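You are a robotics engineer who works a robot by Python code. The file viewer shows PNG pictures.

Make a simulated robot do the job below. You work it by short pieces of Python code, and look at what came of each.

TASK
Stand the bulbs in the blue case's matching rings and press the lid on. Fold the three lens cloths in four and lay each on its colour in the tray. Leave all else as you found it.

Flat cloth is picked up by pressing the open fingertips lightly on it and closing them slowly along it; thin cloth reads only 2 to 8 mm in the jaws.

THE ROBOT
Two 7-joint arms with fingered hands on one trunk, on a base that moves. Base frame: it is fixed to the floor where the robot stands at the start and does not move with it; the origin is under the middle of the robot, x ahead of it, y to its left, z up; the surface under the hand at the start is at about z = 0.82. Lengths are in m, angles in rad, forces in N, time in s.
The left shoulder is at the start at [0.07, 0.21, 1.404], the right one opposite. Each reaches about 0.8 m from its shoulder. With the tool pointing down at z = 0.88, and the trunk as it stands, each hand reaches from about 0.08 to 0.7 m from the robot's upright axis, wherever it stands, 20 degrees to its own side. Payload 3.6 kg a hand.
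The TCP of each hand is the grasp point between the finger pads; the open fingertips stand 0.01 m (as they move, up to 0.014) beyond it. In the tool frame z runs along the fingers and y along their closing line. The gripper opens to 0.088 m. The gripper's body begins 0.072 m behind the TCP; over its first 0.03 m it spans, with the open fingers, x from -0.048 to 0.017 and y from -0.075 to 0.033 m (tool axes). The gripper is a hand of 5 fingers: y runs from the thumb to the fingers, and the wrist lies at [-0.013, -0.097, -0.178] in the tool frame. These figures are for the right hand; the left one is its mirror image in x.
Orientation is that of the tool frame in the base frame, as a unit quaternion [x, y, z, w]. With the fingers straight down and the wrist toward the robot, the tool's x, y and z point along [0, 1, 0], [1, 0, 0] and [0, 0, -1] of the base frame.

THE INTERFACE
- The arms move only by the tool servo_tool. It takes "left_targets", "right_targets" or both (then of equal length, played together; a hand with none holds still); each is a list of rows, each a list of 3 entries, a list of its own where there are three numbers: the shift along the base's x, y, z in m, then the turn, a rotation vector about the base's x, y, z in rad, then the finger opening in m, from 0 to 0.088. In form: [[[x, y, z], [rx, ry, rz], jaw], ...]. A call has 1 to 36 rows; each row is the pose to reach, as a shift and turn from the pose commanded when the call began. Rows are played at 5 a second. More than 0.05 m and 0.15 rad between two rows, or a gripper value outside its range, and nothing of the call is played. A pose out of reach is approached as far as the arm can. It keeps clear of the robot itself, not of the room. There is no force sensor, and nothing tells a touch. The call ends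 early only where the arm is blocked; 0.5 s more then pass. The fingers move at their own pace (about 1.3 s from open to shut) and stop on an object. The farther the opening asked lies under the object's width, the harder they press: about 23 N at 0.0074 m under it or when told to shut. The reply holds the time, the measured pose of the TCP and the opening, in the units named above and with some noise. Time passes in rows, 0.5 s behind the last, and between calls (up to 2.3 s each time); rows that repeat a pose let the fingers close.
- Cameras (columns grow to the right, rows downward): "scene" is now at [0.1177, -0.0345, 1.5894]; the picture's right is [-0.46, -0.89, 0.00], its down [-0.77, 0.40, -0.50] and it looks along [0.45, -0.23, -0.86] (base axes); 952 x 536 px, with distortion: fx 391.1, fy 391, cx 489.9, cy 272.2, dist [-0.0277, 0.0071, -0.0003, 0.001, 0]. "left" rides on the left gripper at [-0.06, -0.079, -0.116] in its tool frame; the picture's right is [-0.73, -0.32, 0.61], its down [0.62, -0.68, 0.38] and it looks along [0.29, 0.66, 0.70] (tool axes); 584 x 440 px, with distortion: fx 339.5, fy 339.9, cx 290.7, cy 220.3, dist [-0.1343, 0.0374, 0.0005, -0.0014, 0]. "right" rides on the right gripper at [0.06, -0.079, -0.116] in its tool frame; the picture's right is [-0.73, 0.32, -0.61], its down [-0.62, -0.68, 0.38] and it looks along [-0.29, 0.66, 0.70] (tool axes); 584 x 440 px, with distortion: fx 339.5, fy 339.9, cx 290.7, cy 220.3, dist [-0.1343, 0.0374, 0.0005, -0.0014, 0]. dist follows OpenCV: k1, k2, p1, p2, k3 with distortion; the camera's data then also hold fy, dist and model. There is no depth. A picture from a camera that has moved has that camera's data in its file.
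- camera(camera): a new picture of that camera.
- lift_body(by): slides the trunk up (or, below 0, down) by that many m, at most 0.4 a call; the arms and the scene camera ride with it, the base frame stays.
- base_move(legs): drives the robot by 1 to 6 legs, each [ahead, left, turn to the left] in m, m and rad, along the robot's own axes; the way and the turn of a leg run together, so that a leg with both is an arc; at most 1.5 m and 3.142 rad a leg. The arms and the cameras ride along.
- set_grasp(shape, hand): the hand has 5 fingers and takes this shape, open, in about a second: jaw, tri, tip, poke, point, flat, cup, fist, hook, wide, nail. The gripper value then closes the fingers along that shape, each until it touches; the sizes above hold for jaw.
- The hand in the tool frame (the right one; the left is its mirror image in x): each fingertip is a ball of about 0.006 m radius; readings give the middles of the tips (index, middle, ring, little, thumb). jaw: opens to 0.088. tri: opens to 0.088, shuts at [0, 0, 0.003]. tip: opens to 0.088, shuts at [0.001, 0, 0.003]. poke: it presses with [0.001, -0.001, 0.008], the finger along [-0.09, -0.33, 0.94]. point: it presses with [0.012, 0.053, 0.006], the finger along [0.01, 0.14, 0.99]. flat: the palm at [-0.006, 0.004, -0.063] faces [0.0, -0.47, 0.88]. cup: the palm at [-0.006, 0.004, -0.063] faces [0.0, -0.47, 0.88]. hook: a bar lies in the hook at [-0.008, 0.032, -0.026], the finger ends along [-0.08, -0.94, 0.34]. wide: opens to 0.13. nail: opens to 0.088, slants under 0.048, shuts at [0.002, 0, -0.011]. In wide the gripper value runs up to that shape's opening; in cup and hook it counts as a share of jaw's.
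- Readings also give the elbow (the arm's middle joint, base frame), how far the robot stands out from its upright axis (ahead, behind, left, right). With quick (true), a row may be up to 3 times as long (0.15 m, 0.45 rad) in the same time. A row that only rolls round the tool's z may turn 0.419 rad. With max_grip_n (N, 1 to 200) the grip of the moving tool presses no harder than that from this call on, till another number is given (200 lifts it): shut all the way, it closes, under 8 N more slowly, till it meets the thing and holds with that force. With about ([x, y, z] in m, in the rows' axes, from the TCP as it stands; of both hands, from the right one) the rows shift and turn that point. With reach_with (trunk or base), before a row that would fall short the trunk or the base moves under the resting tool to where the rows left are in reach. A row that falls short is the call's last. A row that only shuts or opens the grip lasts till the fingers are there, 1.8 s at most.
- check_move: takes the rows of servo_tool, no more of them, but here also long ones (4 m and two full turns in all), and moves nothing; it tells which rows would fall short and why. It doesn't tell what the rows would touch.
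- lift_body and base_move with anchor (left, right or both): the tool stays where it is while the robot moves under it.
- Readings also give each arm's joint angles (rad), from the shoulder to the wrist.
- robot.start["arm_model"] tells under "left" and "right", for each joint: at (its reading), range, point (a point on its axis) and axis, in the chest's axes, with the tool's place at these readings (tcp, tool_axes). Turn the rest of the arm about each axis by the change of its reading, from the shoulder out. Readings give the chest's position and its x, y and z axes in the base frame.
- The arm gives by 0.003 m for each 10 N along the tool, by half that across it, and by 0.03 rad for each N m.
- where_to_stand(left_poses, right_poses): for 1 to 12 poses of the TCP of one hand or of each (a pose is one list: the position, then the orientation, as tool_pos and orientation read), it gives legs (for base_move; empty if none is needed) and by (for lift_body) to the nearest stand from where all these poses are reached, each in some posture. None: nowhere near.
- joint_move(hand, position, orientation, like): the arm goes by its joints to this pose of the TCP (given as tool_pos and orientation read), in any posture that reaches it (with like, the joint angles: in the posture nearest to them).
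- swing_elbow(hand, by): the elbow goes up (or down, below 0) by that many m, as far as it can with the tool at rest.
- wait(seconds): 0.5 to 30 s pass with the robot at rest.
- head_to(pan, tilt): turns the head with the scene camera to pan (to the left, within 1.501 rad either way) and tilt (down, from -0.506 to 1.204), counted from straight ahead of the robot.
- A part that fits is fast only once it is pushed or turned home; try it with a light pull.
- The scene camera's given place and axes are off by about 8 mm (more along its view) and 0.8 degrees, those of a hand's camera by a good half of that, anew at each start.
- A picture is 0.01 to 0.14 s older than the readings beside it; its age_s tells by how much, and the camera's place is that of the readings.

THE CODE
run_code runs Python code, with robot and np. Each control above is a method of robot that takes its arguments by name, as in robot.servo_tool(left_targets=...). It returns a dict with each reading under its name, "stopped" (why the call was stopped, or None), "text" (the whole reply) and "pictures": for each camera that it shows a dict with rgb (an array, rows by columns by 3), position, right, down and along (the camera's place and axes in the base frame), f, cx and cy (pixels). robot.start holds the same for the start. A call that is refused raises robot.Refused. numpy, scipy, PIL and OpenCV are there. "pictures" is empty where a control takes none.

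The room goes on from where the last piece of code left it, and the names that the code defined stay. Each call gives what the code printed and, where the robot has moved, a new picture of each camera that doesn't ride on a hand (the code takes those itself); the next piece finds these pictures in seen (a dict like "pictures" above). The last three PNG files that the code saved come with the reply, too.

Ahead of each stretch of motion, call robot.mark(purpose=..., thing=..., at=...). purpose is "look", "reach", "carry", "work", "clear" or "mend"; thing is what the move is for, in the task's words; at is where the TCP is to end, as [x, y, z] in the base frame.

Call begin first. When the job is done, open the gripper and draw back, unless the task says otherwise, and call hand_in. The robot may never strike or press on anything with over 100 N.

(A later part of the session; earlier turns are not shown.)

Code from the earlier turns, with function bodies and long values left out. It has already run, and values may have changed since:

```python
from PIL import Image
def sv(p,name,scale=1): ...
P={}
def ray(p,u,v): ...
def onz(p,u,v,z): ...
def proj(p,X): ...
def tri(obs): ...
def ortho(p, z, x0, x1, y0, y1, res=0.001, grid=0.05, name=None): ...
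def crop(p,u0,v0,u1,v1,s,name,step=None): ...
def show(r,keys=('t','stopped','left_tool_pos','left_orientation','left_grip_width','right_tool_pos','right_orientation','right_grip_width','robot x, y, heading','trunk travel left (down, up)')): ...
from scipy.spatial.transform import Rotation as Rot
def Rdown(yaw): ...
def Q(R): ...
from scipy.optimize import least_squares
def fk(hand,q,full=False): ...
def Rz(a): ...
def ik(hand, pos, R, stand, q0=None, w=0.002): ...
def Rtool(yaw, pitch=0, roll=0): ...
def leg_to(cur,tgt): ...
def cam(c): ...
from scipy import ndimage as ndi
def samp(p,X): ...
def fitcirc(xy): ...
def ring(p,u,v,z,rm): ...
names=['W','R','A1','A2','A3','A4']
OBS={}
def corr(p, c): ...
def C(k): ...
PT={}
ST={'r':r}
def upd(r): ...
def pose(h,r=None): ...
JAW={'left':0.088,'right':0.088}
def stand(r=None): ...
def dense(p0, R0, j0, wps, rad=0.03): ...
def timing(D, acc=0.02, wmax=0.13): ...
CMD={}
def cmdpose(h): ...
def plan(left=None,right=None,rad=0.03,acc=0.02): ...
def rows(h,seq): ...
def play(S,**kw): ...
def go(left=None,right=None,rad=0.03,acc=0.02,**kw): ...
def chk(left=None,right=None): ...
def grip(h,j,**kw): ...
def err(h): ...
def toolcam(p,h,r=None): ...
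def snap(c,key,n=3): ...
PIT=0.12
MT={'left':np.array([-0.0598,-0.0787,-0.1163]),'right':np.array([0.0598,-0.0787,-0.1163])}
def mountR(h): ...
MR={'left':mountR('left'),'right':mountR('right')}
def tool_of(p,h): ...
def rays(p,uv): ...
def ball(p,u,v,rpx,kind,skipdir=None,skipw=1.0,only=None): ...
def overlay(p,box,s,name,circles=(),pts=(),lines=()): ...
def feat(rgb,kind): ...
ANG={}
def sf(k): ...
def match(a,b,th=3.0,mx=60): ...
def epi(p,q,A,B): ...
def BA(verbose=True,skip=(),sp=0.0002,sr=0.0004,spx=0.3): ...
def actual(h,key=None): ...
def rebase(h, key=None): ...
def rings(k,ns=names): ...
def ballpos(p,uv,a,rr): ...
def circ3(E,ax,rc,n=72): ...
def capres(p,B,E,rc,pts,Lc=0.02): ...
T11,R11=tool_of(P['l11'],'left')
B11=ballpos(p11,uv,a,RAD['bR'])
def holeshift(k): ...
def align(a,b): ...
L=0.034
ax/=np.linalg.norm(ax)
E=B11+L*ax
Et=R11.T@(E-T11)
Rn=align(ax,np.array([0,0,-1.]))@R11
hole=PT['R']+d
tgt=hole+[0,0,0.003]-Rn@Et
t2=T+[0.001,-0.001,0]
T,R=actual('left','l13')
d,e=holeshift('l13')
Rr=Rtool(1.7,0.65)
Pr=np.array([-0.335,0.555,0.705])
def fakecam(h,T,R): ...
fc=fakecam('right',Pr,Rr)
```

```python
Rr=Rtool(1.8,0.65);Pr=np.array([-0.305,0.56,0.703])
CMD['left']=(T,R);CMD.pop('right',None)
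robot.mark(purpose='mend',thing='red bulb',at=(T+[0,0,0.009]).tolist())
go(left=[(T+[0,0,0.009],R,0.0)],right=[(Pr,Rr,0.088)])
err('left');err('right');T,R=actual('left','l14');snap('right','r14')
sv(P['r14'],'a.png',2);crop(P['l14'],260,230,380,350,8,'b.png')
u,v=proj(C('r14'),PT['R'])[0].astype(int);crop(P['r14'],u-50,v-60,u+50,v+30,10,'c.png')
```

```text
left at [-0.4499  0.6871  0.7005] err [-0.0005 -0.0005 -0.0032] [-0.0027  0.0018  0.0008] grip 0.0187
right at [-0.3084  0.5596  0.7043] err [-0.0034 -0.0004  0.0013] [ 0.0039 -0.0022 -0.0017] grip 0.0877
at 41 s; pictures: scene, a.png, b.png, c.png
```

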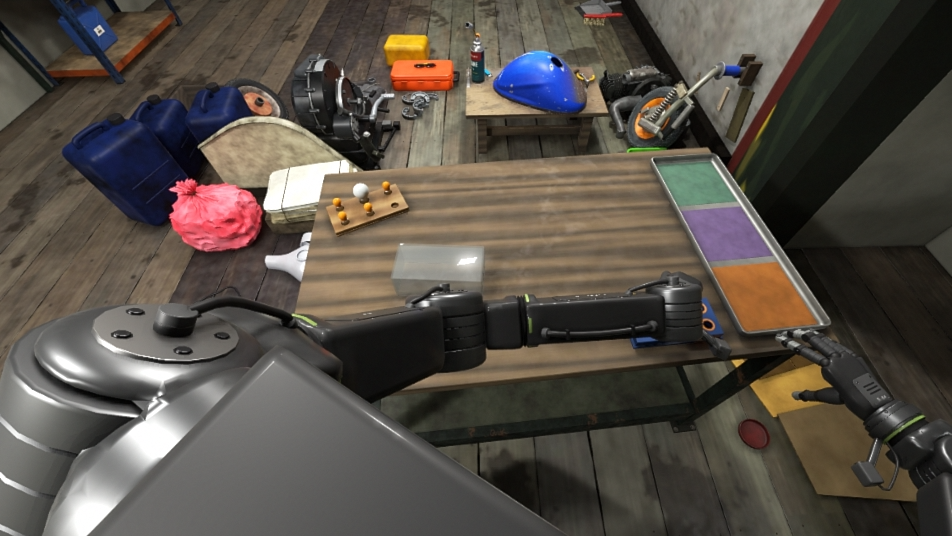

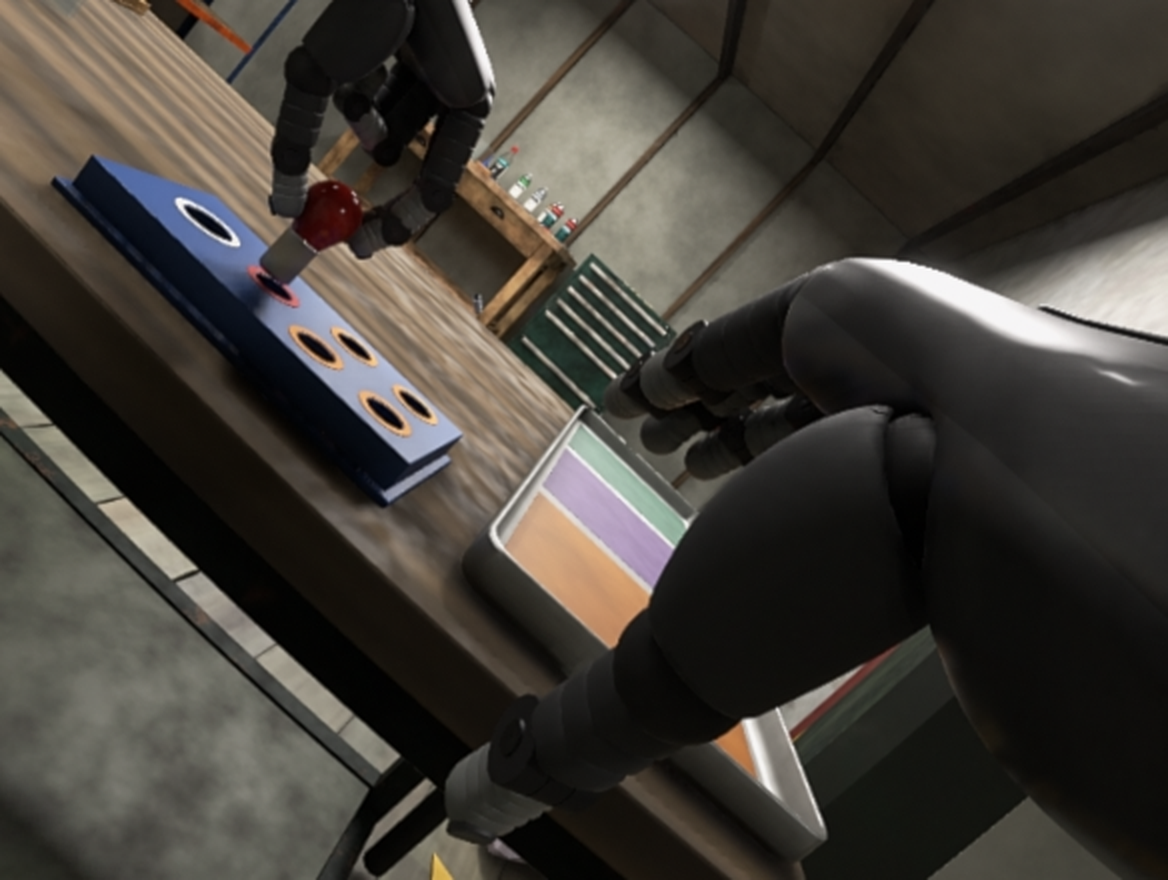

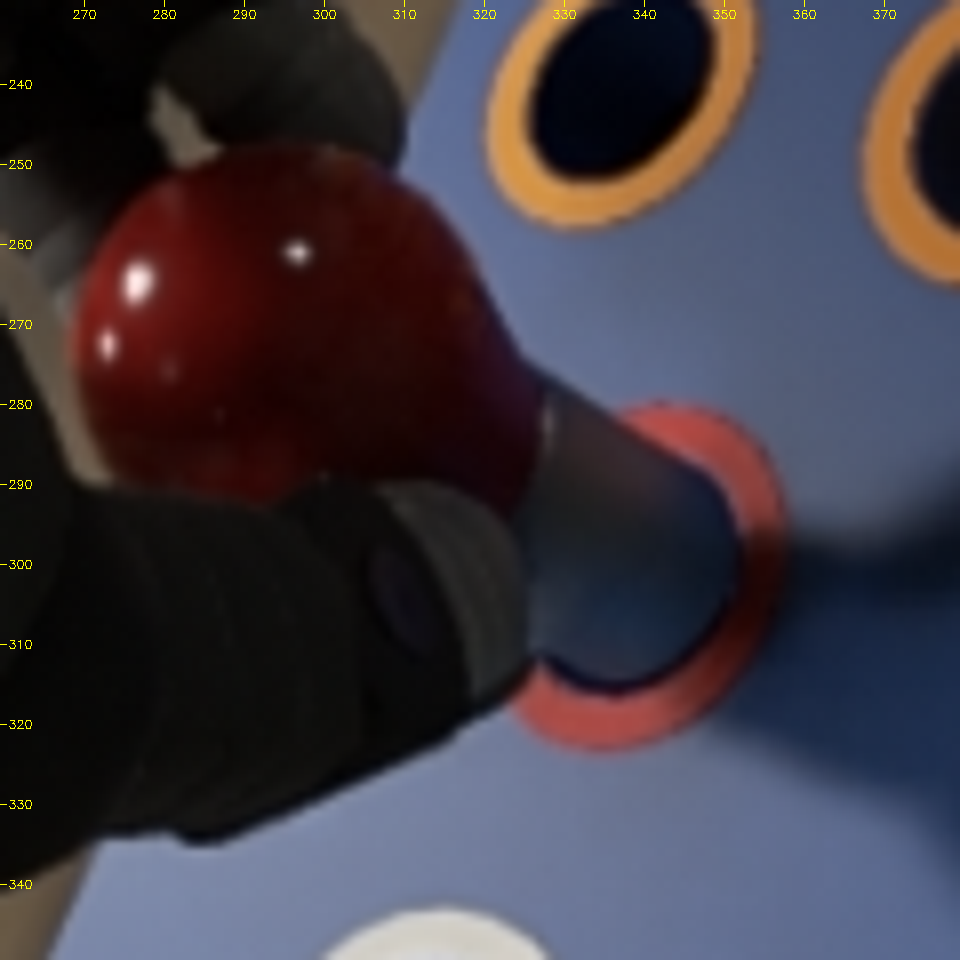

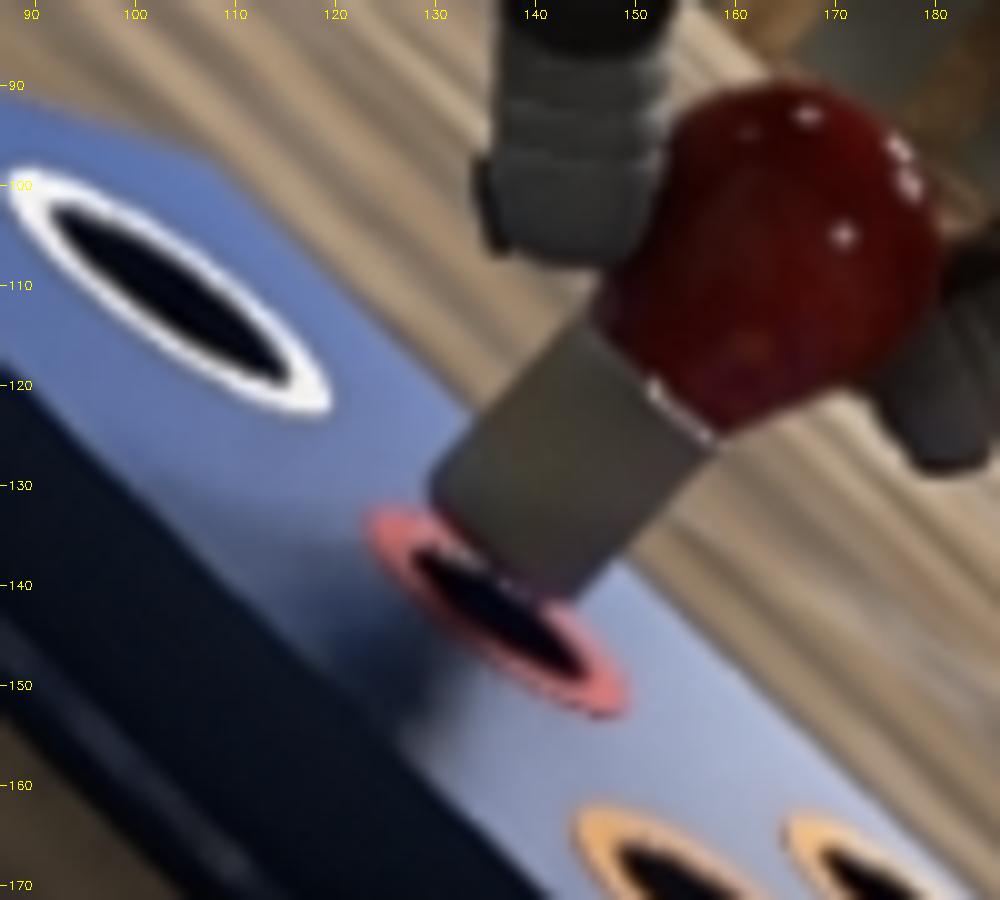

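```python
from scipy.spatial import ConvexHull
rings('l14',['W','A1','A2','A3','A4'])
for n,(u,v) in zip(names,[(103.5,110.5),(136.3,142.8),(176.5,172.5),(207,202),(157.5,173.5),(192,206.5)]):
    if n=='R': continue
    x=ring(C('r14'),u,v,PT[n][2],0.0131 if n=='W' else 0.0105);OBS[('r14',n)]=x[0];print(n,x,proj(C('r14'),PT[n])[0])
def regcam(k,ns=None):
    # this picture's camera, registered on the case's rings
    ns=[n for n in (ns or names) if (k,n) in OBS]
    if not ns: return C(k)
    X=[PT[n] for n in ns];U=np.array([OBS[(k,n)] for n in ns])
    s=least_squares(lambda d:np.r_[(proj(corr(C(k),d),X)-U).ravel()/0.12,d[:3]/0.0012,d[3:]/0.0015],np.zeros(6),x_scale=0.001,loss='soft_l1')
    print(k,'reg',s.x,np.abs(s.fun[:-6]*0.12).max().round(2));return corr(C(k),s.x)
def hull_edges(p,uv,step=2.0):
    h=ConvexHull(uv);V=uv[h.vertices];V=np.vstack([V,V[:1]]);s=np.r_[0,np.cumsum(np.linalg.norm(np.diff(V,axis=0),axis=1))]
    t=np.arange(0,s[-1],step);Pn=np.c_[np.interp(t,s,V[:,0]),np.interp(t,s,V[:,1])]
    Tn=np.roll(Pn,-1,0)-np.roll(Pn,1,0);N=np.c_[Tn[:,1],-Tn[:,0]];N/=np.linalg.norm(N,axis=1)[:,None]
    return Pn,N
def snapedge(p,Pn,N,w):
    F=p['rgb'].astype(float);F=np.sqrt(F+4);ts=np.arange(-w-1.5,w+1.5,0.1);out=[]
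    for q,n in zip(Pn,N):
        S=np.stack([ndi.map_coordinates(F[...,c],[q[1]+ts*n[1],q[0]+ts*n[0]],order=1) for c in range(3)],1)
        g=np.linalg.norm(ndi.gaussian_filter1d(S,5,axis=0,order=1),axis=1)*10
        g=g*np.exp(-0.5*(ts/(1.5*w))**2);j=g.argmax()
        if abs(ts[j])<w and g[j]>0.45: out.append(q+ts[j]*n)
    return np.array(out).reshape(-1,2)
def sphere_uv(p,X,rr):
    d=X-p['position'];L=np.linalg.norm(d);d=d/L;a=np.cross(d,[0.3,0.1,0.9]);a/=np.linalg.norm(a);b=np.cross(d,a);an=np.linspace(0,2*np.pi,60,endpoint=False)
    return proj(p,X+rr/np.sqrt(1-(rr/L)**2)*(np.outer(np.cos(an),a)+np.outer(np.sin(an),b)))
def fitbulb(cams,B,E,rb,rc,L=None,Lc=0.016,w0=3.5,name='a.png',tipsw=None,free=False):
    x=np.r_[B,E,rb,rc];x0=x.copy()
    for w in (w0,w0*0.7,2.0,1.5,1.2):
        data=[]
        for p in cams:
            B,E,rb,rc=x[:3],x[3:6],x[6],x[7];ax=(E-B)/np.linalg.norm(E-B)
            b2,e2=proj(p,[B,E]);dr=(e2-b2)/np.linalg.norm(e2-b2);su=sphere_uv(p,B,rb);rp=np.linalg.norm(su-b2,axis=1).mean()
            def free_of(Pn,N):
                k=np.ones(len(Pn),bool)
                if tipsw is not None:
                    for X,rr in tipsw:
                        if np.linalg.norm(X-p['position'])<np.linalg.norm(B-p['position'])+0.002:
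                            c=proj(p,X)[0];k&=np.linalg.norm(Pn-c,axis=1)>rr*p['f']/np.linalg.norm(X-p['position'])+1.5
                return Pn[k],N[k]
            Pn,N=hull_edges(p,su);k=(N@dr)<0.25;sb=snapedge(p,*free_of(Pn[k],N[k]),w)
            Pn,N=hull_edges(p,np.vstack([proj(p,circ3(E,ax,rc)),proj(p,circ3(E-ax*Lc,ax,rc))]),1.3);k=((N@dr)>-0.2)&(np.linalg.norm(Pn-b2,axis=1)>rp+4);sc=snapedge(p,*free_of(Pn[k],N[k]),w)
            data.append((p,sb,sc))
        def f(x):
            B,E,rb,rc=x[:3],x[3:6],x[6],x[7];res=[]
            for p,sb,sc in data:
                if len(sb):
                    d=B-p['position'];n=np.linalg.norm(d);res.append((np.arccos(rays(p,sb)@d/n)-np.arcsin(rb/n))*p['f'])
                if len(sc): res.append(capres(p,B,E,rc,sc,Lc))
            res.append((x[6:]-x0[6:])/(0.001 if free else 0.00003));res.append((x[:6]-x0[:6])/0.01)
            if L: res.append([(np.linalg.norm(E-B)-L)/0.0003])
            return np.concatenate(res)
        s=least_squares(f,x,x_scale=0.001,loss='cauchy',f_scale=0.4);x=s.x
    B,E,rb,rc=x[:3],x[3:6],x[6],x[7];ax=(E-B)/np.linalg.norm(E-B);ims=[]
    for p,sb,sc in data:
        u,v=proj(p,(B+E)/2)[0].astype(int);hw=int(1.0*np.linalg.norm(E-B)*p['f']/np.linalg.norm(B-p['position'])*0.95);sc_=max(3,720//(2*hw))
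        overlay(p,(max(0,u-hw),max(0,v-hw),u+hw,v+hw),sc_,'_t.png',circles=[(B,rb)],pts=list(sb)+list(sc),lines=[circ3(E,ax,rc),circ3(E-ax*Lc,ax,rc)])
        ims.append(np.array(Image.open('_t.png').resize((720,720))))
    import os;os.remove('_t.png')
    Image.fromarray(np.hstack(ims)).save(name)
    print('B',B,'E',E,'L',round(np.linalg.norm(E-B),4),'ax',ax,'rb,rc',x[6:],'med',np.median(np.abs(s.fun)).round(2))
    return B,E,ax
def tipsworld(T,R,r=None):
    t=np.array((r or ST['r'])['left_fingertips']);o=[(T+R@t[i],0.007) for i in (0,1,4)]
    for s in (0.007,0.014,0.021,0.028): o.append((T+R@(t[4]+np.array([0,-0.25,-1])*s),0.008))
    return o
pl=regcam('l14');pr=regcam('r14')
B0=tri([(pl,294.5,274),(pr,165.5,105)]);E0=tri([(pl,339.5,301),(pr,137,135)]);print(B0,E0)
B,E,ax=fitbulb([pl,pr],B0[0],E0[0],0.0122,0.0074,tipsw=tipsworld(T,R),free=True)
print('E-hole',E-PT['R'],'B tool',R.T@(B-T),'E tool',R.T@(E-T))
```

```text
l14 W [ 2.6853 -2.6909] 0.0109 0.0146 4e-05 60
l14 A1 [ 1.8928 -1.6434] 0.0083 0.0122 3e-05 60
l14 A2 [ 1.6427 -1.2781] 0.0083 0.0123 4e-05 60
l14 A3 [ 1.8822 -2.0036] 0.0084 0.0122 3e-05 60
l14 A4 [ 1.4614 -1.4959] 0.0084 0.0122 4e-05 60
W (array([103.7949, 110.7784]), np.float64(0.010200000000000008), np.float64(0.015150000000000021), np.float64(0.0001376727570689033), 60) [105.0493 110.4315]
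A1 (array([177.1203, 172.7423]), np.float64(0.007850000000000008), np.float64(0.012600000000000021), np.float64(0.00036286458809730297), 60) [177.7542 172.2432]
A2 (array([207.3524, 201.6512]), np.float64(0.007750000000000009), np.float64(0.012550000000000021), np.float64(0.0002648911085778347), 60) [208.0134 201.0292]
A3 (array([157.9621, 173.0613]), np.float64(0.007800000000000008), np.float64(0.01220000000000002), np.float64(0.00014665339764030174), 60) [159.0677 172.4914]
A4 (array([192.3821, 205.9762]), np.float64(0.008000000000000009), np.float64(0.01210000000000002), np.float64(0.00011452067060371937), 60) [193.2914 205.3786]
l14 reg [-0.0013  0.0009 -0.0012  0.0001  0.0002  0.0012] 0.04
r14 reg [ 0.0004 -0.0004  0.0012  0.0003 -0.0003  0.0009] 0.21
(array([-0.449 ,  0.6878,  0.7012]), [array([-0.2, -0.6]), array([-0.4, -0. ])]) (array([-0.4496,  0.6835,  0.6691]), [array([-0.1, -0.2]), array([-0.1, -0. ])])
B [-0.4485  0.6883  0.7006] E [-0.45    0.6837  0.6675] L 0.0334 ax [-0.0457 -0.1368 -0.9895] rb,rc [0.0119 0.0075] med 0.22
E-hole [-0.0015 -0.0059  0.0049] B tool [ 0.0005  0.0008 -0.0005] E tool [-0.0013 -0.009   0.0313]
at 41 s; pictures: a.png
```

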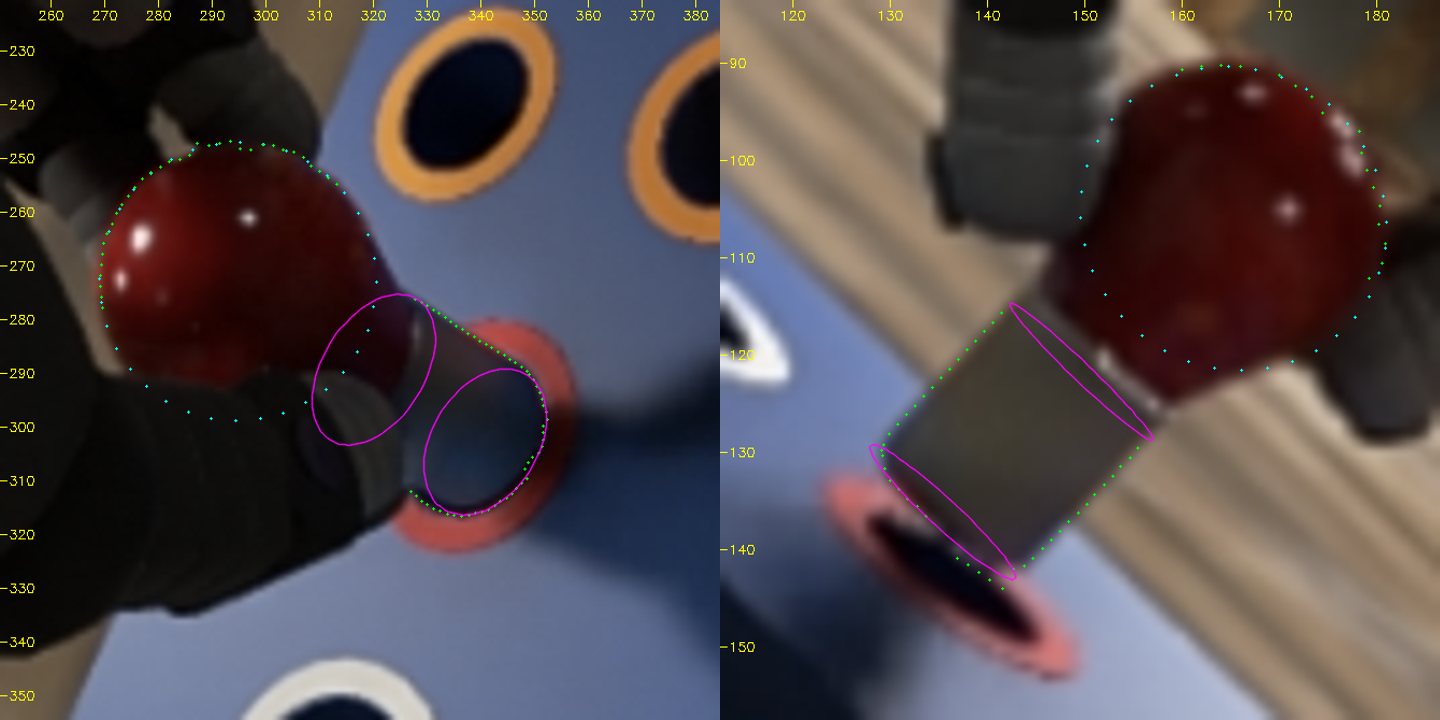

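```python
def cap_uv(p,E,ax,rc,Lc,ch=0.001):
    return np.vstack([proj(p,circ3(E,ax,rc-ch)),proj(p,circ3(E-ax*ch,ax,rc)),proj(p,circ3(E-ax*Lc,ax,rc))])
def capres(p,B,E,rc,pts,Lc=0.02):
    ax=(E-B)/np.linalg.norm(E-B);eq=ConvexHull(cap_uv(p,E,ax,rc,Lc)).equations
    return (np.array(pts)@eq[:,:2].T+eq[:,2]).max(1)
B,E,ax=fitbulb([pl,pr],B,E,0.0119,0.0075,tipsw=tipsworld(T,R),free=True,w0=2)
def aim(n,T,R,B,E,ax,h):
    # tool pose that stands the bulb upright with its end h over ring n
    dR=align(ax,np.array([0,0,-1.]));return PT[n]+[0,0,h]-dR@(E-T),dR@R
def look(key,n,Bt,Et,rb,rc,L=None,use=names,**kw):
    T,R=actual('left','l'+key);snap('right','r'+key)
    import io,contextlib
    with contextlib.redirect_stdout(io.StringIO()): rings('l'+key,use)
    pl=regcam('l'+key);pr=corr(C('r'+key),np.zeros(6))
    for k in ('position','right','down','along'): pr[k]=PR0[k]
    dT=pl['position']-C('l'+key)['position']
    B,E,ax=fitbulb([pl,pr],T+dT+R@Bt,T+dT+R@Et,rb,rc,L,tipsw=tipsworld(T+dT,R),**kw)
    print('E-hole',E-PT[n],'B tool',R.T@(B-T-dT),'E tool',R.T@(E-T-dT))
    return T+dT,R,B,E,ax
PR0=pr
T=T+pl['position']-C('l14')['position'];CMD['left']=(T,R);Bt,Et=R.T@(B-T),R.T@(E-T)
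tgt,Rn=aim('R',T,R,B,E,ax,0.003)
robot.mark(purpose='mend',thing='red bulb',at=tgt.tolist())
go(left=[(tgt,Rn,0.0,0.02)])
err('left');T,R,B,E,ax=look('15','R',Bt,Et,0.0119,0.0075,0.034,use=['W','A1','A2','A3','A4'])
for n in ('W','A3','A4'): print(ring(pr,*OBS[('r14',n)],PT[n][2],0.0131 if n=='W' else 0.0105)[0]-ring(dict(pr,rgb=P['r15']['rgb']),*OBS[('r14',n)],PT[n][2],0.0131 if n=='W' else 0.0105)[0])
```

```text
B [-0.4485  0.6882  0.7007] E [-0.45    0.6836  0.6661] L 0.0349 ax [-0.0437 -0.1319 -0.9903] rb,rc [0.0119 0.0075] med 0.21
left at [-0.4489  0.6882  0.6995] err [ 0.0015 -0.0007 -0.0011] [ 0.0006 -0.0006 -0.0026] grip 0.0187
l15 reg [-0.0001  0.001   0.0004 -0.0002  0.0007  0.0009] 0.07
B [-0.4487  0.6893  0.7005] E [-0.4483  0.6884  0.6666] L 0.0339 ax [ 0.0119 -0.0265 -0.9996] rb,rc [0.0119 0.0073] med 0.12
E-hole [ 0.0002 -0.0012  0.004 ] B tool [-0.0007  0.0015  0.0005] E tool [-0.0033 -0.0087  0.0327]
[ 0.233  -0.0674]
[ 0.2216 -0.0625]
[ 0.143  -0.1329]
at 42 s; pictures: scene, a.png
```

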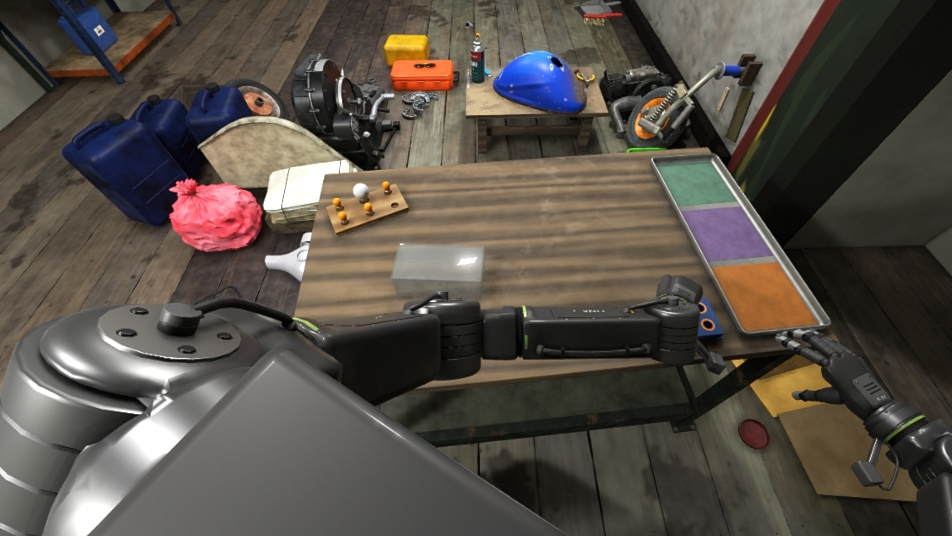

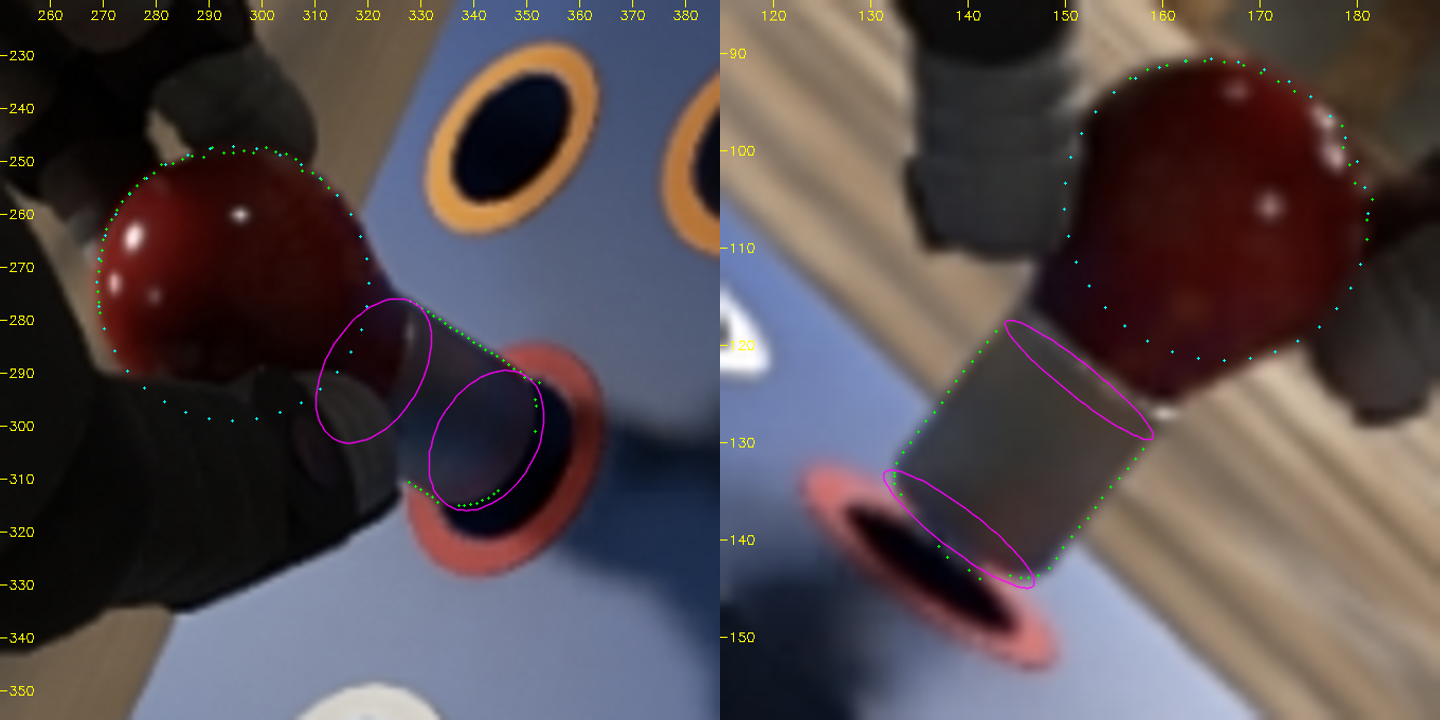

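```python
CMD['left']=(T,R);Bt,Et=R.T@(B-T),R.T@(E-T)
t2=T+[-0.0002,0.0011,0]
robot.mark(purpose='carry',thing='red bulb',at=(t2-[0,0,0.016]).tolist())
go(left=[(t2-[0,0,0.001],R,0.0,0.003),(t2-[0,0,0.012],R,0.0,0.004)],rad=0.001)
def peek(key,n,use=()):
    T,R=actual('left','l'+key);snap('right','r'+key)
    u,v=proj(PR0,PT[n])[0].astype(int)
    crop(P['l'+key],250,220,380,350,5,'a.png');a=np.array(Image.open('a.png'))
    crop(P['r'+key],max(0,u-50),max(0,v-90),max(0,u-50)+130,max(0,v-90)+130,5,'a.png');b=np.array(Image.open('a.png'))
    Image.fromarray(np.hstack([a,b])).save('a.png');return T,R
err('left');T,R=peek('16','R');print(ball(P['l16'],294.5,273,26,'red')[:3],ball(P['l15'],294.5,273,26,'red')[:3])
```

```text
left at [-0.4504  0.6895  0.6869] err [ 0.0001 -0.0003 -0.0017] [0.0003 0.0012 0.0025] grip 0.0187
(array([294.734 , 273.2086]), np.float64(0.07633027548221405), 31) (array([294.9277, 273.9487]), np.float64(0.07662830146973561), 34)
at 44 s; pictures: scene, a.png
```

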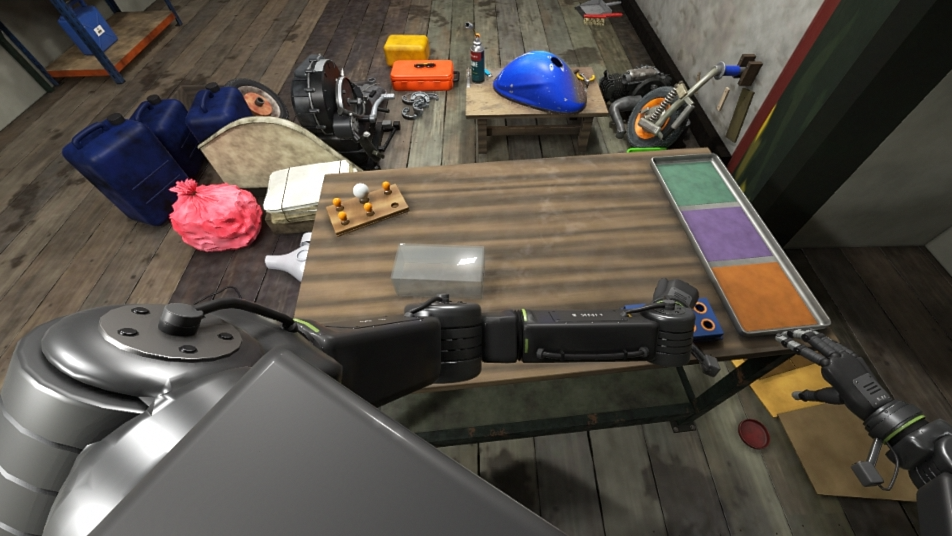

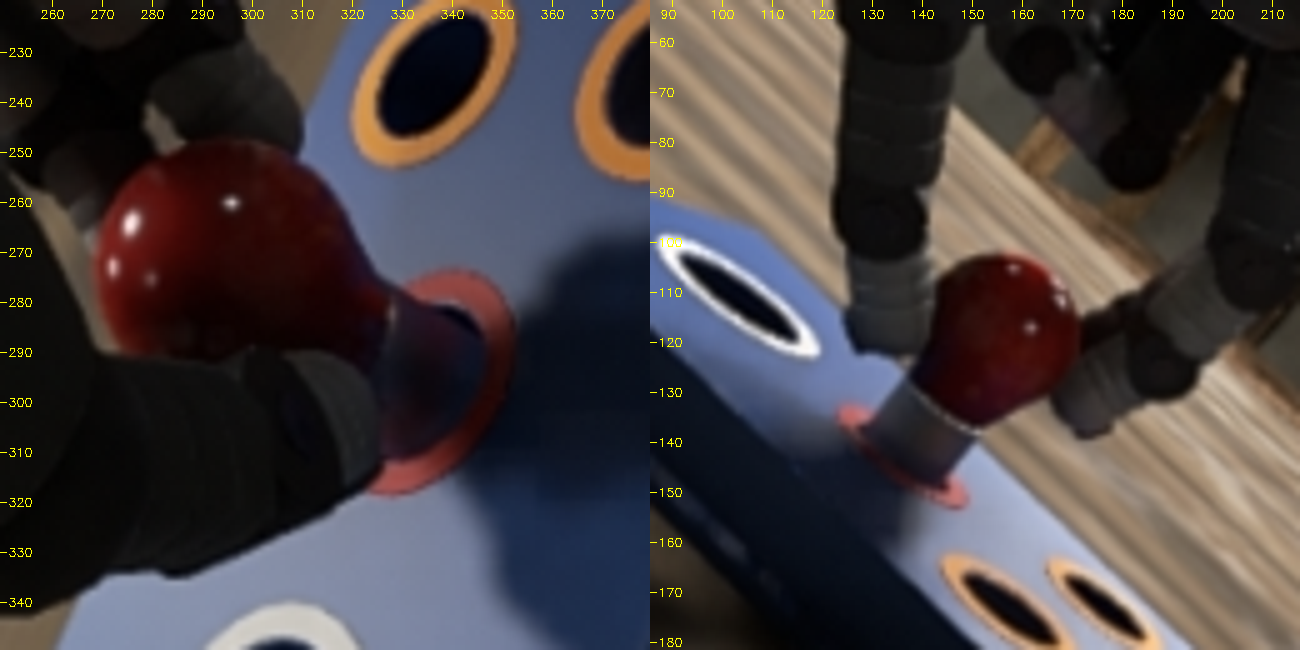

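```python
pc,Rc=CMD['left']
go(left=[(pc-[0,0,0.0045],Rc,0.0,0.003)])
print(ball(cam('left'),294.5,273,26,'red')[:3])
robot.mark(purpose='clear',thing='red bulb',at=(pc+[0,0,0.05]).tolist())
grip('left',0.034)
T,R=peek('17','R')
GC=np.array([-0.0005,0.0012,0.002])
def reach(bn_,yaw,jaw,thing,first=True):
    Rg=Rtool(yaw,PIT);G=PT[bn_]-Rg@GC;pc,Rc=CMD['left']
    robot.mark(purpose='reach',thing=thing,at=G.tolist())
    go(left=[(pc+[0,0,0.03],Rc,None,0.015),(np.r_[pc[:2],0.765],Rc,None,0.04),(np.r_[G[:2],0.765],Rg,jaw),(G+[0,0,0.025],Rg,jaw,0.025),(G,Rg,jaw,0.012)],rad=0.035)
    return G,Rg
CMD['left']=(T,R)
G,Rg=reach('bW',1.5,0.048,'white bulb')
err('left');T,R=actual('left','l18');print(T-G)
overlay(C('l18'),(170,170,430,430),4,'b.png',circles=[(PT['bW'],0.017),(PT['b4'],0.0087),(PT['b2'],0.0087),(PT['b1'],0.0087)],pts=[proj(C('l18'),T+R@GC)[0]])
```

```text
(array([295.0737, 273.8793]), np.float64(0.07689340906334496), 32)
left at [-1.0211  1.0868  0.6903] err [-0.0007  0.0007  0.0007] [ 0.0001  0.0003 -0.0013] grip 0.0468
[-0.0006  0.0025  0.0007]
at 52 s; pictures: scene, a.png, b.png
```

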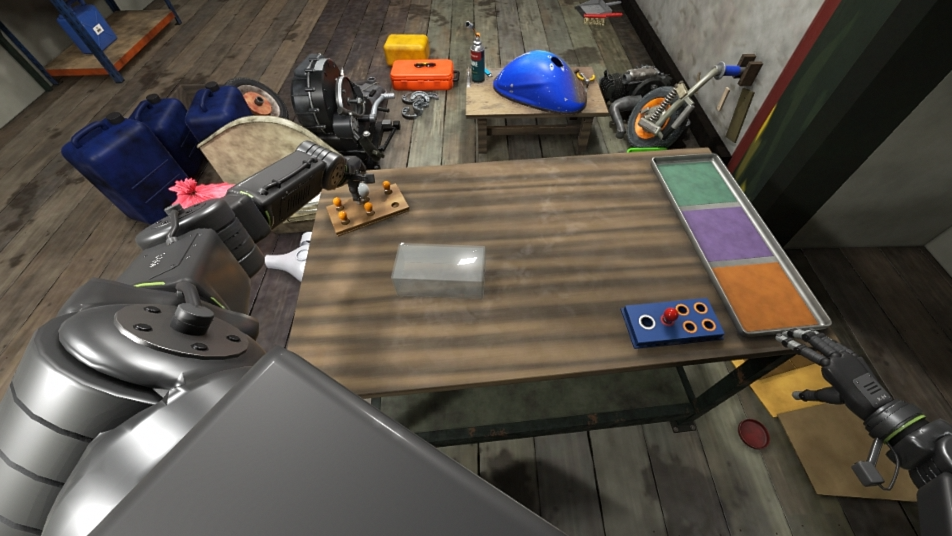

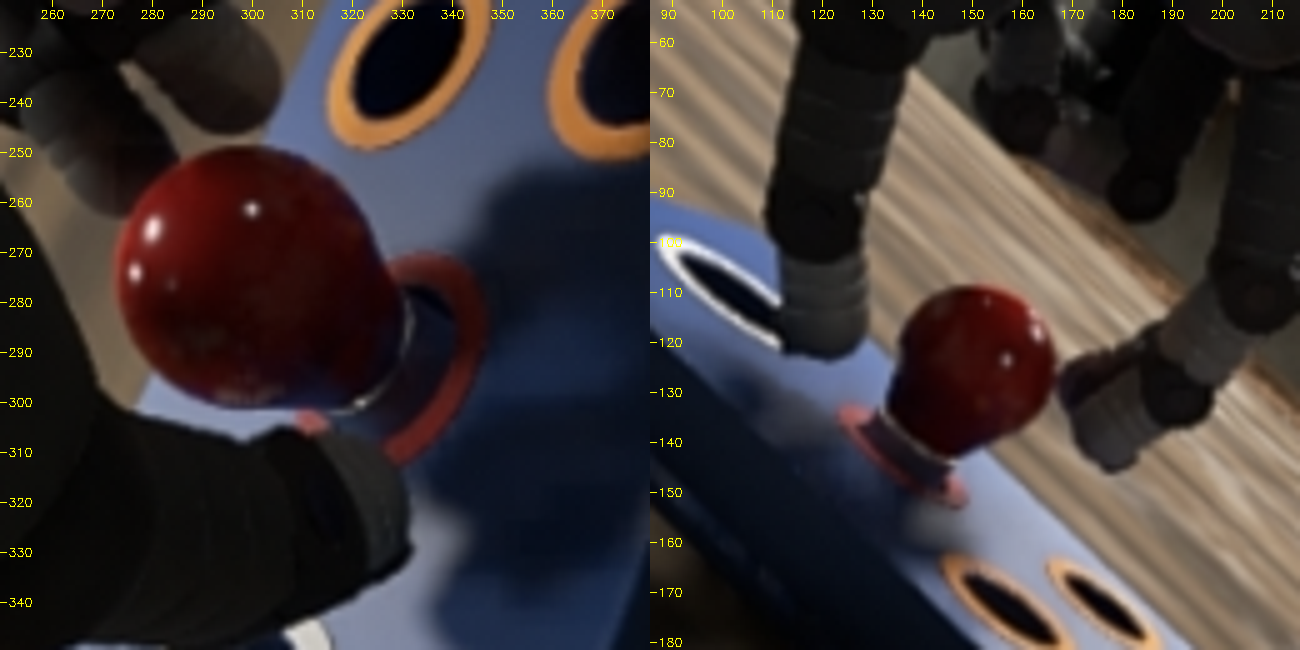

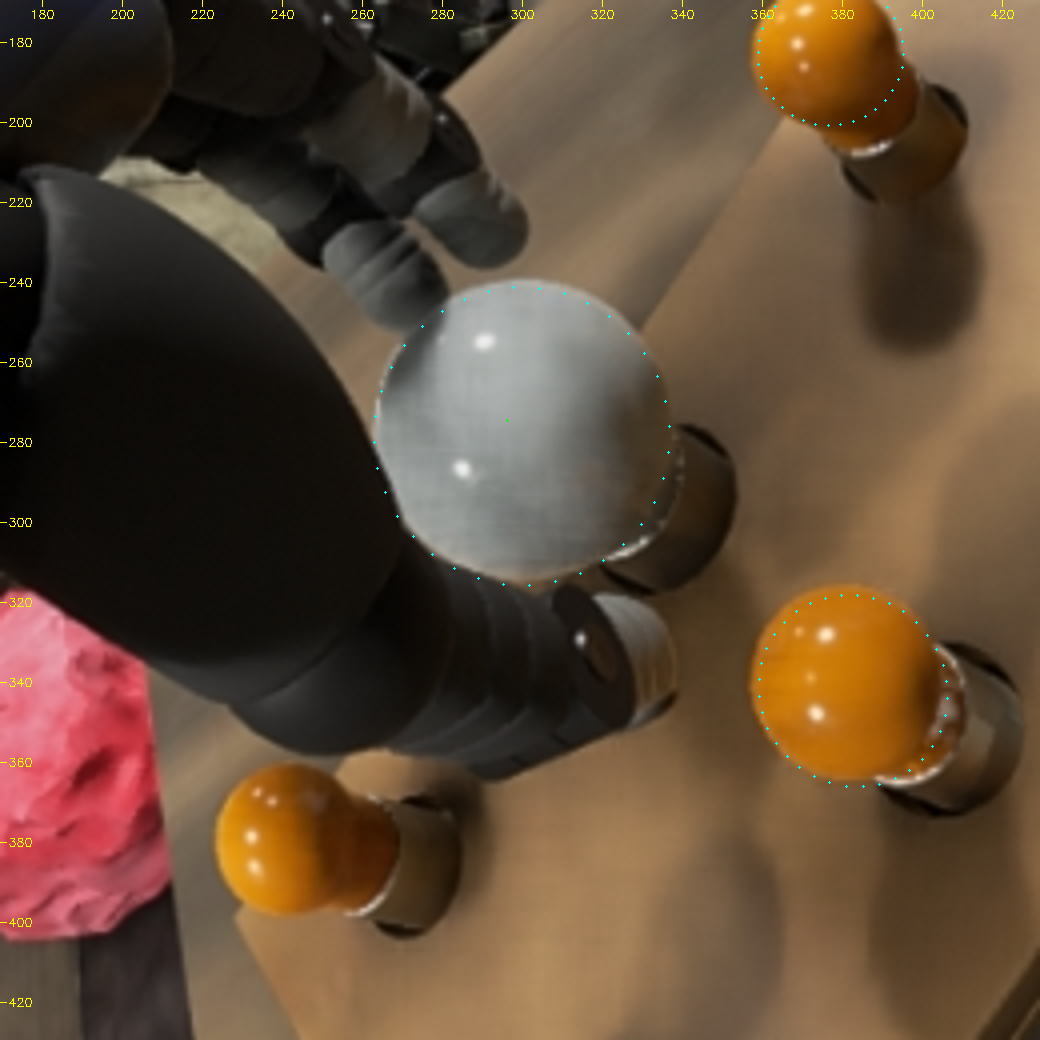

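```python
def ball2(p,X,rr,w0=4,tipsw=None):
    # sphere outline by colour edges; returns centre pixel and half angle
    X=np.array(X,float)
    for w in (w0,w0*0.7,2,1.5,1.2):
        b2,e2=proj(p,[X,X-[0,0,0.01]]);dr=(e2-b2)/np.linalg.norm(e2-b2)
        Pn,N=hull_edges(p,sphere_uv(p,X,rr),1.5);k=((N@dr)<0.3)&(Pn[:,0]>4)&(Pn[:,0]<580)&(Pn[:,1]>4)&(Pn[:,1]<436)
        if tipsw is not None:
            for Y,r2 in tipsw:
                if np.linalg.norm(Y-p['position'])<np.linalg.norm(X-p['position'])+0.002:
                    k&=np.linalg.norm(Pn-proj(p,Y)[0],axis=1)>r2*p['f']/np.linalg.norm(Y-p['position'])+1.5
        sb=snapedge(p,Pn[k],N[k],w);D=rays(p,sb);X0=X.copy()
        def f(x):
            d=x-p['position'];n=np.linalg.norm(d);return np.r_[(np.arccos(D@d/n)-np.arcsin(rr/n))*p['f'],(x-X0)/0.02]
        s=least_squares(f,X,x_scale=0.001,loss='cauchy',f_scale=0.3);X=s.x
    return proj(p,X)[0],np.arcsin(rr/np.linalg.norm(X-p['position'])),int((np.abs(s.fun)<0.5).sum()-3),sb,X
RB={'bW':0.017,'bR':0.0119,'b1':0.0086,'b2':0.0086,'b3':0.0086,'b4':0.0086}
for k,ns in (('l8',['bR','b2','b3','b4']),('l9',['bR','b2']),('l18',['bW','b2','b3','b4'])):
    for n in ns:
        uv,a,m,sb,X=ball2(C(k),PT[n],RB[n]);OBS[(k,n)]=uv;ANG[(k,n)]=a;print(k,n,uv,round(a,4),m,X)
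print(match('l18','l8'),match('l18','s7'),match('l18','l9'))
BA(1,sp=0.0007,sr=0.0007,spx=0.25,skip=('r14',))
for (k,n),a in ANG.items(): print(k,n,np.sin(a)*np.linalg.norm(PT[n]-C(k)['position']),proj(C(k),PT[n])[0]-OBS[(k,n)])
pl=regcam('l18',['bW','b2','b3','b4']);dT=pl['position']-C('l18')['position'];print(R.T@(PT['bW']-T-dT))
```

```text
l8 bR [357.9158 314.0488] 0.0593 53 [-0.9475  1.0602  0.6856]
l8 b2 [300.5036 392.1855] 0.0385 37 [-1.0052  1.0439  0.6774]
l8 b3 [218.0071 403.8085] 0.0321 30 [-1.0713  1.0665  0.6826]
l8 b4 [314.6177 275.1206] 0.0365 31 [-0.9647  1.107   0.6806]
l9 bR [298.0331 276.9981] 0.0747 57 [-0.948   1.0622  0.6825]
l9 b2 [230.2547 373.4935] 0.0475 37 [-1.0044  1.0446  0.6779]
l18 bW [300.5165 276.716 ] 0.1091 69 [-1.0184  1.0863  0.6897]
l18 b2 [379.9184 339.8312] 0.0621 55 [-1.0042  1.0448  0.6786]
l18 b3 [241.0609 378.9976] 0.0474 42 [-1.0756  1.0706  0.6787]
l18 b4 [375.4372 182.6423] 0.0506 45 [-0.9651  1.1082  0.6806]
(737, 60, np.float64(0.18)) (184, 60, np.float64(-0.02)) (659, 60, np.float64(-0.37))
cost 1032.8697129599295 n 1728
s [ 0.0004  0.0014 -0.0031 -0.0013  0.0066  0.0117] [0.0008 0.001  0.0012 0.0009 0.0007 0.0008]
l [-0.0005  0.0025 -0.0068 -0.0003  0.0047 -0.001 ] [0.0004 0.0005 0.0013 0.0009 0.0009 0.0009]
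r [-0.0039  0.0029  0.0063 -0.0047  0.006  -0.0052] [0.0013 0.0009 0.0014 0.0012 0.0012 0.0011]
A1 [-0.4119  0.7058  0.6631] [0.0005 0.001  0.001 ]
A2 [-0.376   0.7047  0.6631] [0.0005 0.001  0.001 ]
A3 [-0.413   0.6699  0.6631] [0.0005 0.0009 0.001 ]
A4 [-0.3771  0.6688  0.6631] [0.0006 0.001  0.001 ]
R [-0.4484  0.6889  0.6631] [0.0005 0.0009 0.0011]
W [-0.4872  0.6901  0.6631] [0.0005 0.0009 0.001 ]
b1 [-1.0579  1.0232  0.6804] [0.0012 0.0016 0.0017]
b2 [-1.0037  1.043   0.6806] [0.0007 0.001  0.0012]
b3 [-1.0742  1.0684  0.6808] [0.001  0.0011 0.0014]
b4 [-0.965   1.1075  0.6808] [0.0007 0.0012 0.0013]
bR [-0.9484  1.0617  0.684 ] [0.0007 0.0011 0.0014]
bW [-1.0189  1.0866  0.6888] [0.0009 0.0015 0.0017]
l8 bR 0.012087910391575767 [-1.053  -0.7751]
l8 b4 0.00864448672697356 [-0.7109 -0.5411]
l8 b2 0.008495700145527148 [-1.0133 -1.0903]
l8 b3 0.008746987986516696 [-0.5924 -1.0753]
l9 bR 0.011878345522133177 [-2.143  -0.0393]
l9 b2 0.00850452954124969 [-2.206   0.4841]
l18 bW 0.017207680062722226 [0.1388 0.8432]
l18 b2 0.008496160634487623 [0.3888 1.1124]
l18 b3 0.008486096872181634 [0.1281 1.0193]
l18 b4 0.008614478134280049 [0.3216 0.5907]
l18 reg [ 0.      0.0003 -0.0003 -0.0002  0.0002 -0.0003] 0.04
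[-0.0022 -0.0016  0.0014]
at 52 s; pictures: none, as the robot has not moved
```

```python
PR0=regcam('r14')
def centre_close(T,R,Bt):
    CMD['left']=(T,R);t2=T+R@(Bt-GC)
    play({'left':[((T+t2)/2,R,JAW['left']),(t2,R,JAW['left']-0.004)]})
    grip('left',0.0,max_grip_n=5)
    return t2
def carry(n,yaw,L,thing,h=0.012):
    G,Rg=CMD['left'];Rp=Rtool(yaw,PIT);H=PT[n]+[0,0,L+h]-Rp@GC
    robot.mark(purpose='carry',thing=thing,at=H.tolist())
    go(left=[(G+[0,0,0.022],Rg,0.0,0.012),(np.r_[G[:2],0.77],Rg,0.0,0.035),(np.r_[H[:2],0.77],Rp,0.0),(H+[0,0,0.015],Rp,0.0,0.025),(H,Rp,0.0,0.01)],rad=0.035)
robot.mark(purpose='reach',thing='white bulb',at=G.tolist())
centre_close(T,R,R.T@(PT['bW']-T-dT))
T,R=actual('left','l19');err('left')
x=ball2(C('l19'),T+R@GC,0.0172,tipsw=tipsworld(T,R));print(x[:3],R.T@(x[4]-T))
crop(P['l19'],230,200,400,350,5,'b.png')
```

```text
r14 reg [ 0.0001 -0.0011  0.0014  0.0007 -0.0004 -0.0002] 0.16
left at [-1.019   1.0844  0.6898] err [ 0.0004 -0.0012 -0.0008] [-0.0004  0.0028  0.0024] grip 0.0282
(array([295.8946, 276.4242]), np.float64(0.10409380179376435), 43) [0.002  0.003  0.0056]
at 54 s; pictures: scene, b.png
```

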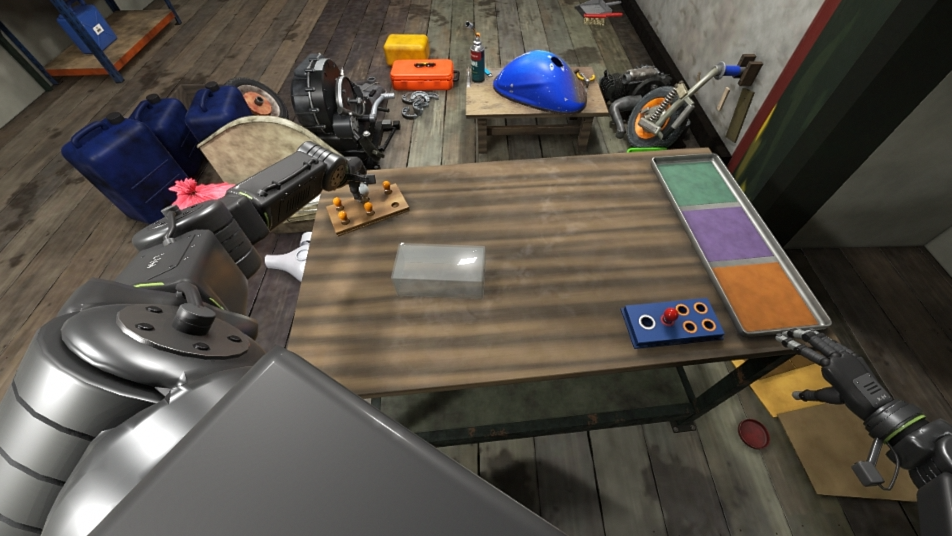

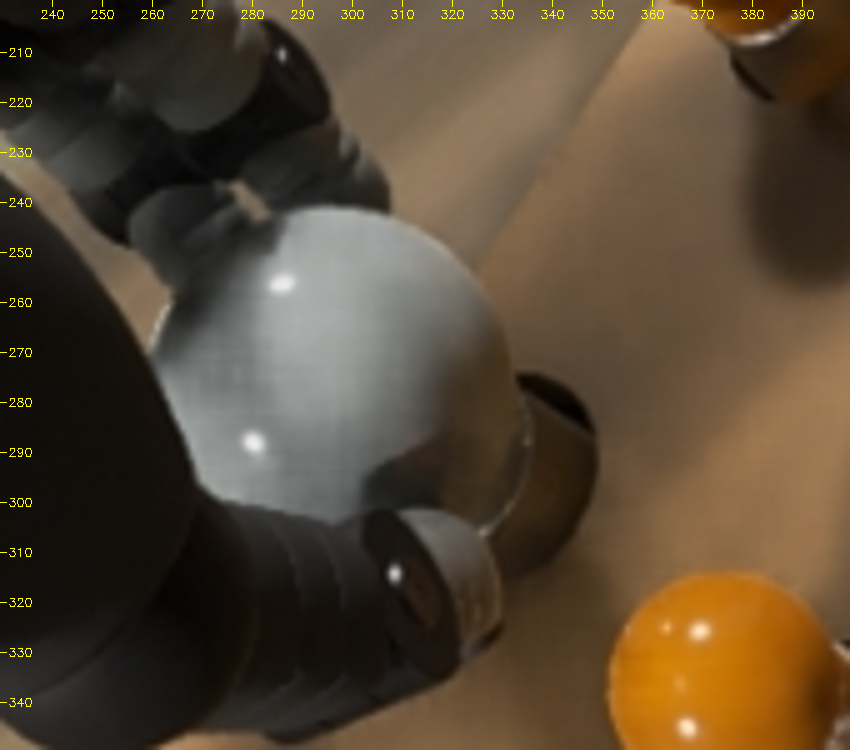

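```python
print(ik('left',PT['W']+[0,0,0.05],Rtool(1.15,PIT),stand()),ik('left',np.r_[PT['W'][:2],0.77],Rtool(1.15,PIT),stand()))
carry('W',1.15,0.039,'white bulb',h=0.010)
err('left');print(ST['r']['left_joint angles'])
up_t=Rtool(0,PIT).T@np.array([0,0,1.])
T,R,B,E,ax=look('20','W',GC+[0,-0.001,0],GC-0.039*up_t,0.0172,0.010,use=['A1','A2','A3','A4'],free=True,w0=5)
```

```text
(array([ 0.4294, -0.2014, -0.6516,  1.327 , -0.5039, -1.3243,  0.9497]), np.float64(4.214235527519527e-05), array([-0.8303,  0.5243,  0.8435])) (array([ 1.5652,  0.0138, -2.1306,  1.4607,  0.8212, -1.2463,  2.0411]), np.float64(3.270855649099619e-05), array([-0.7762,  0.6875,  1.087 ]))
left at [-0.4895  0.6878  0.7138] err [-0.0012 -0.0012 -0.0001] [0.0055 0.0036 0.0075] grip 0.0263
[1.365, 0.028, -2.063, 1.361, 0.639, -1.272, 2.016]
l20 reg [-0.0005 -0.0003 -0.0007  0.0002  0.0001 -0.0006] 0.04
B [-0.4884  0.6881  0.7132] E [-0.4895  0.6843  0.6762] L 0.0372 ax [-0.0296 -0.1017 -0.9944] rb,rc [0.0171 0.0097] med 0.11
E-hole [-0.0023 -0.0058  0.0132] B tool [0.0013 0.0003 0.0016] E tool [ 0.0006 -0.0081  0.0378]
at 60 s; pictures: scene, a.png
```

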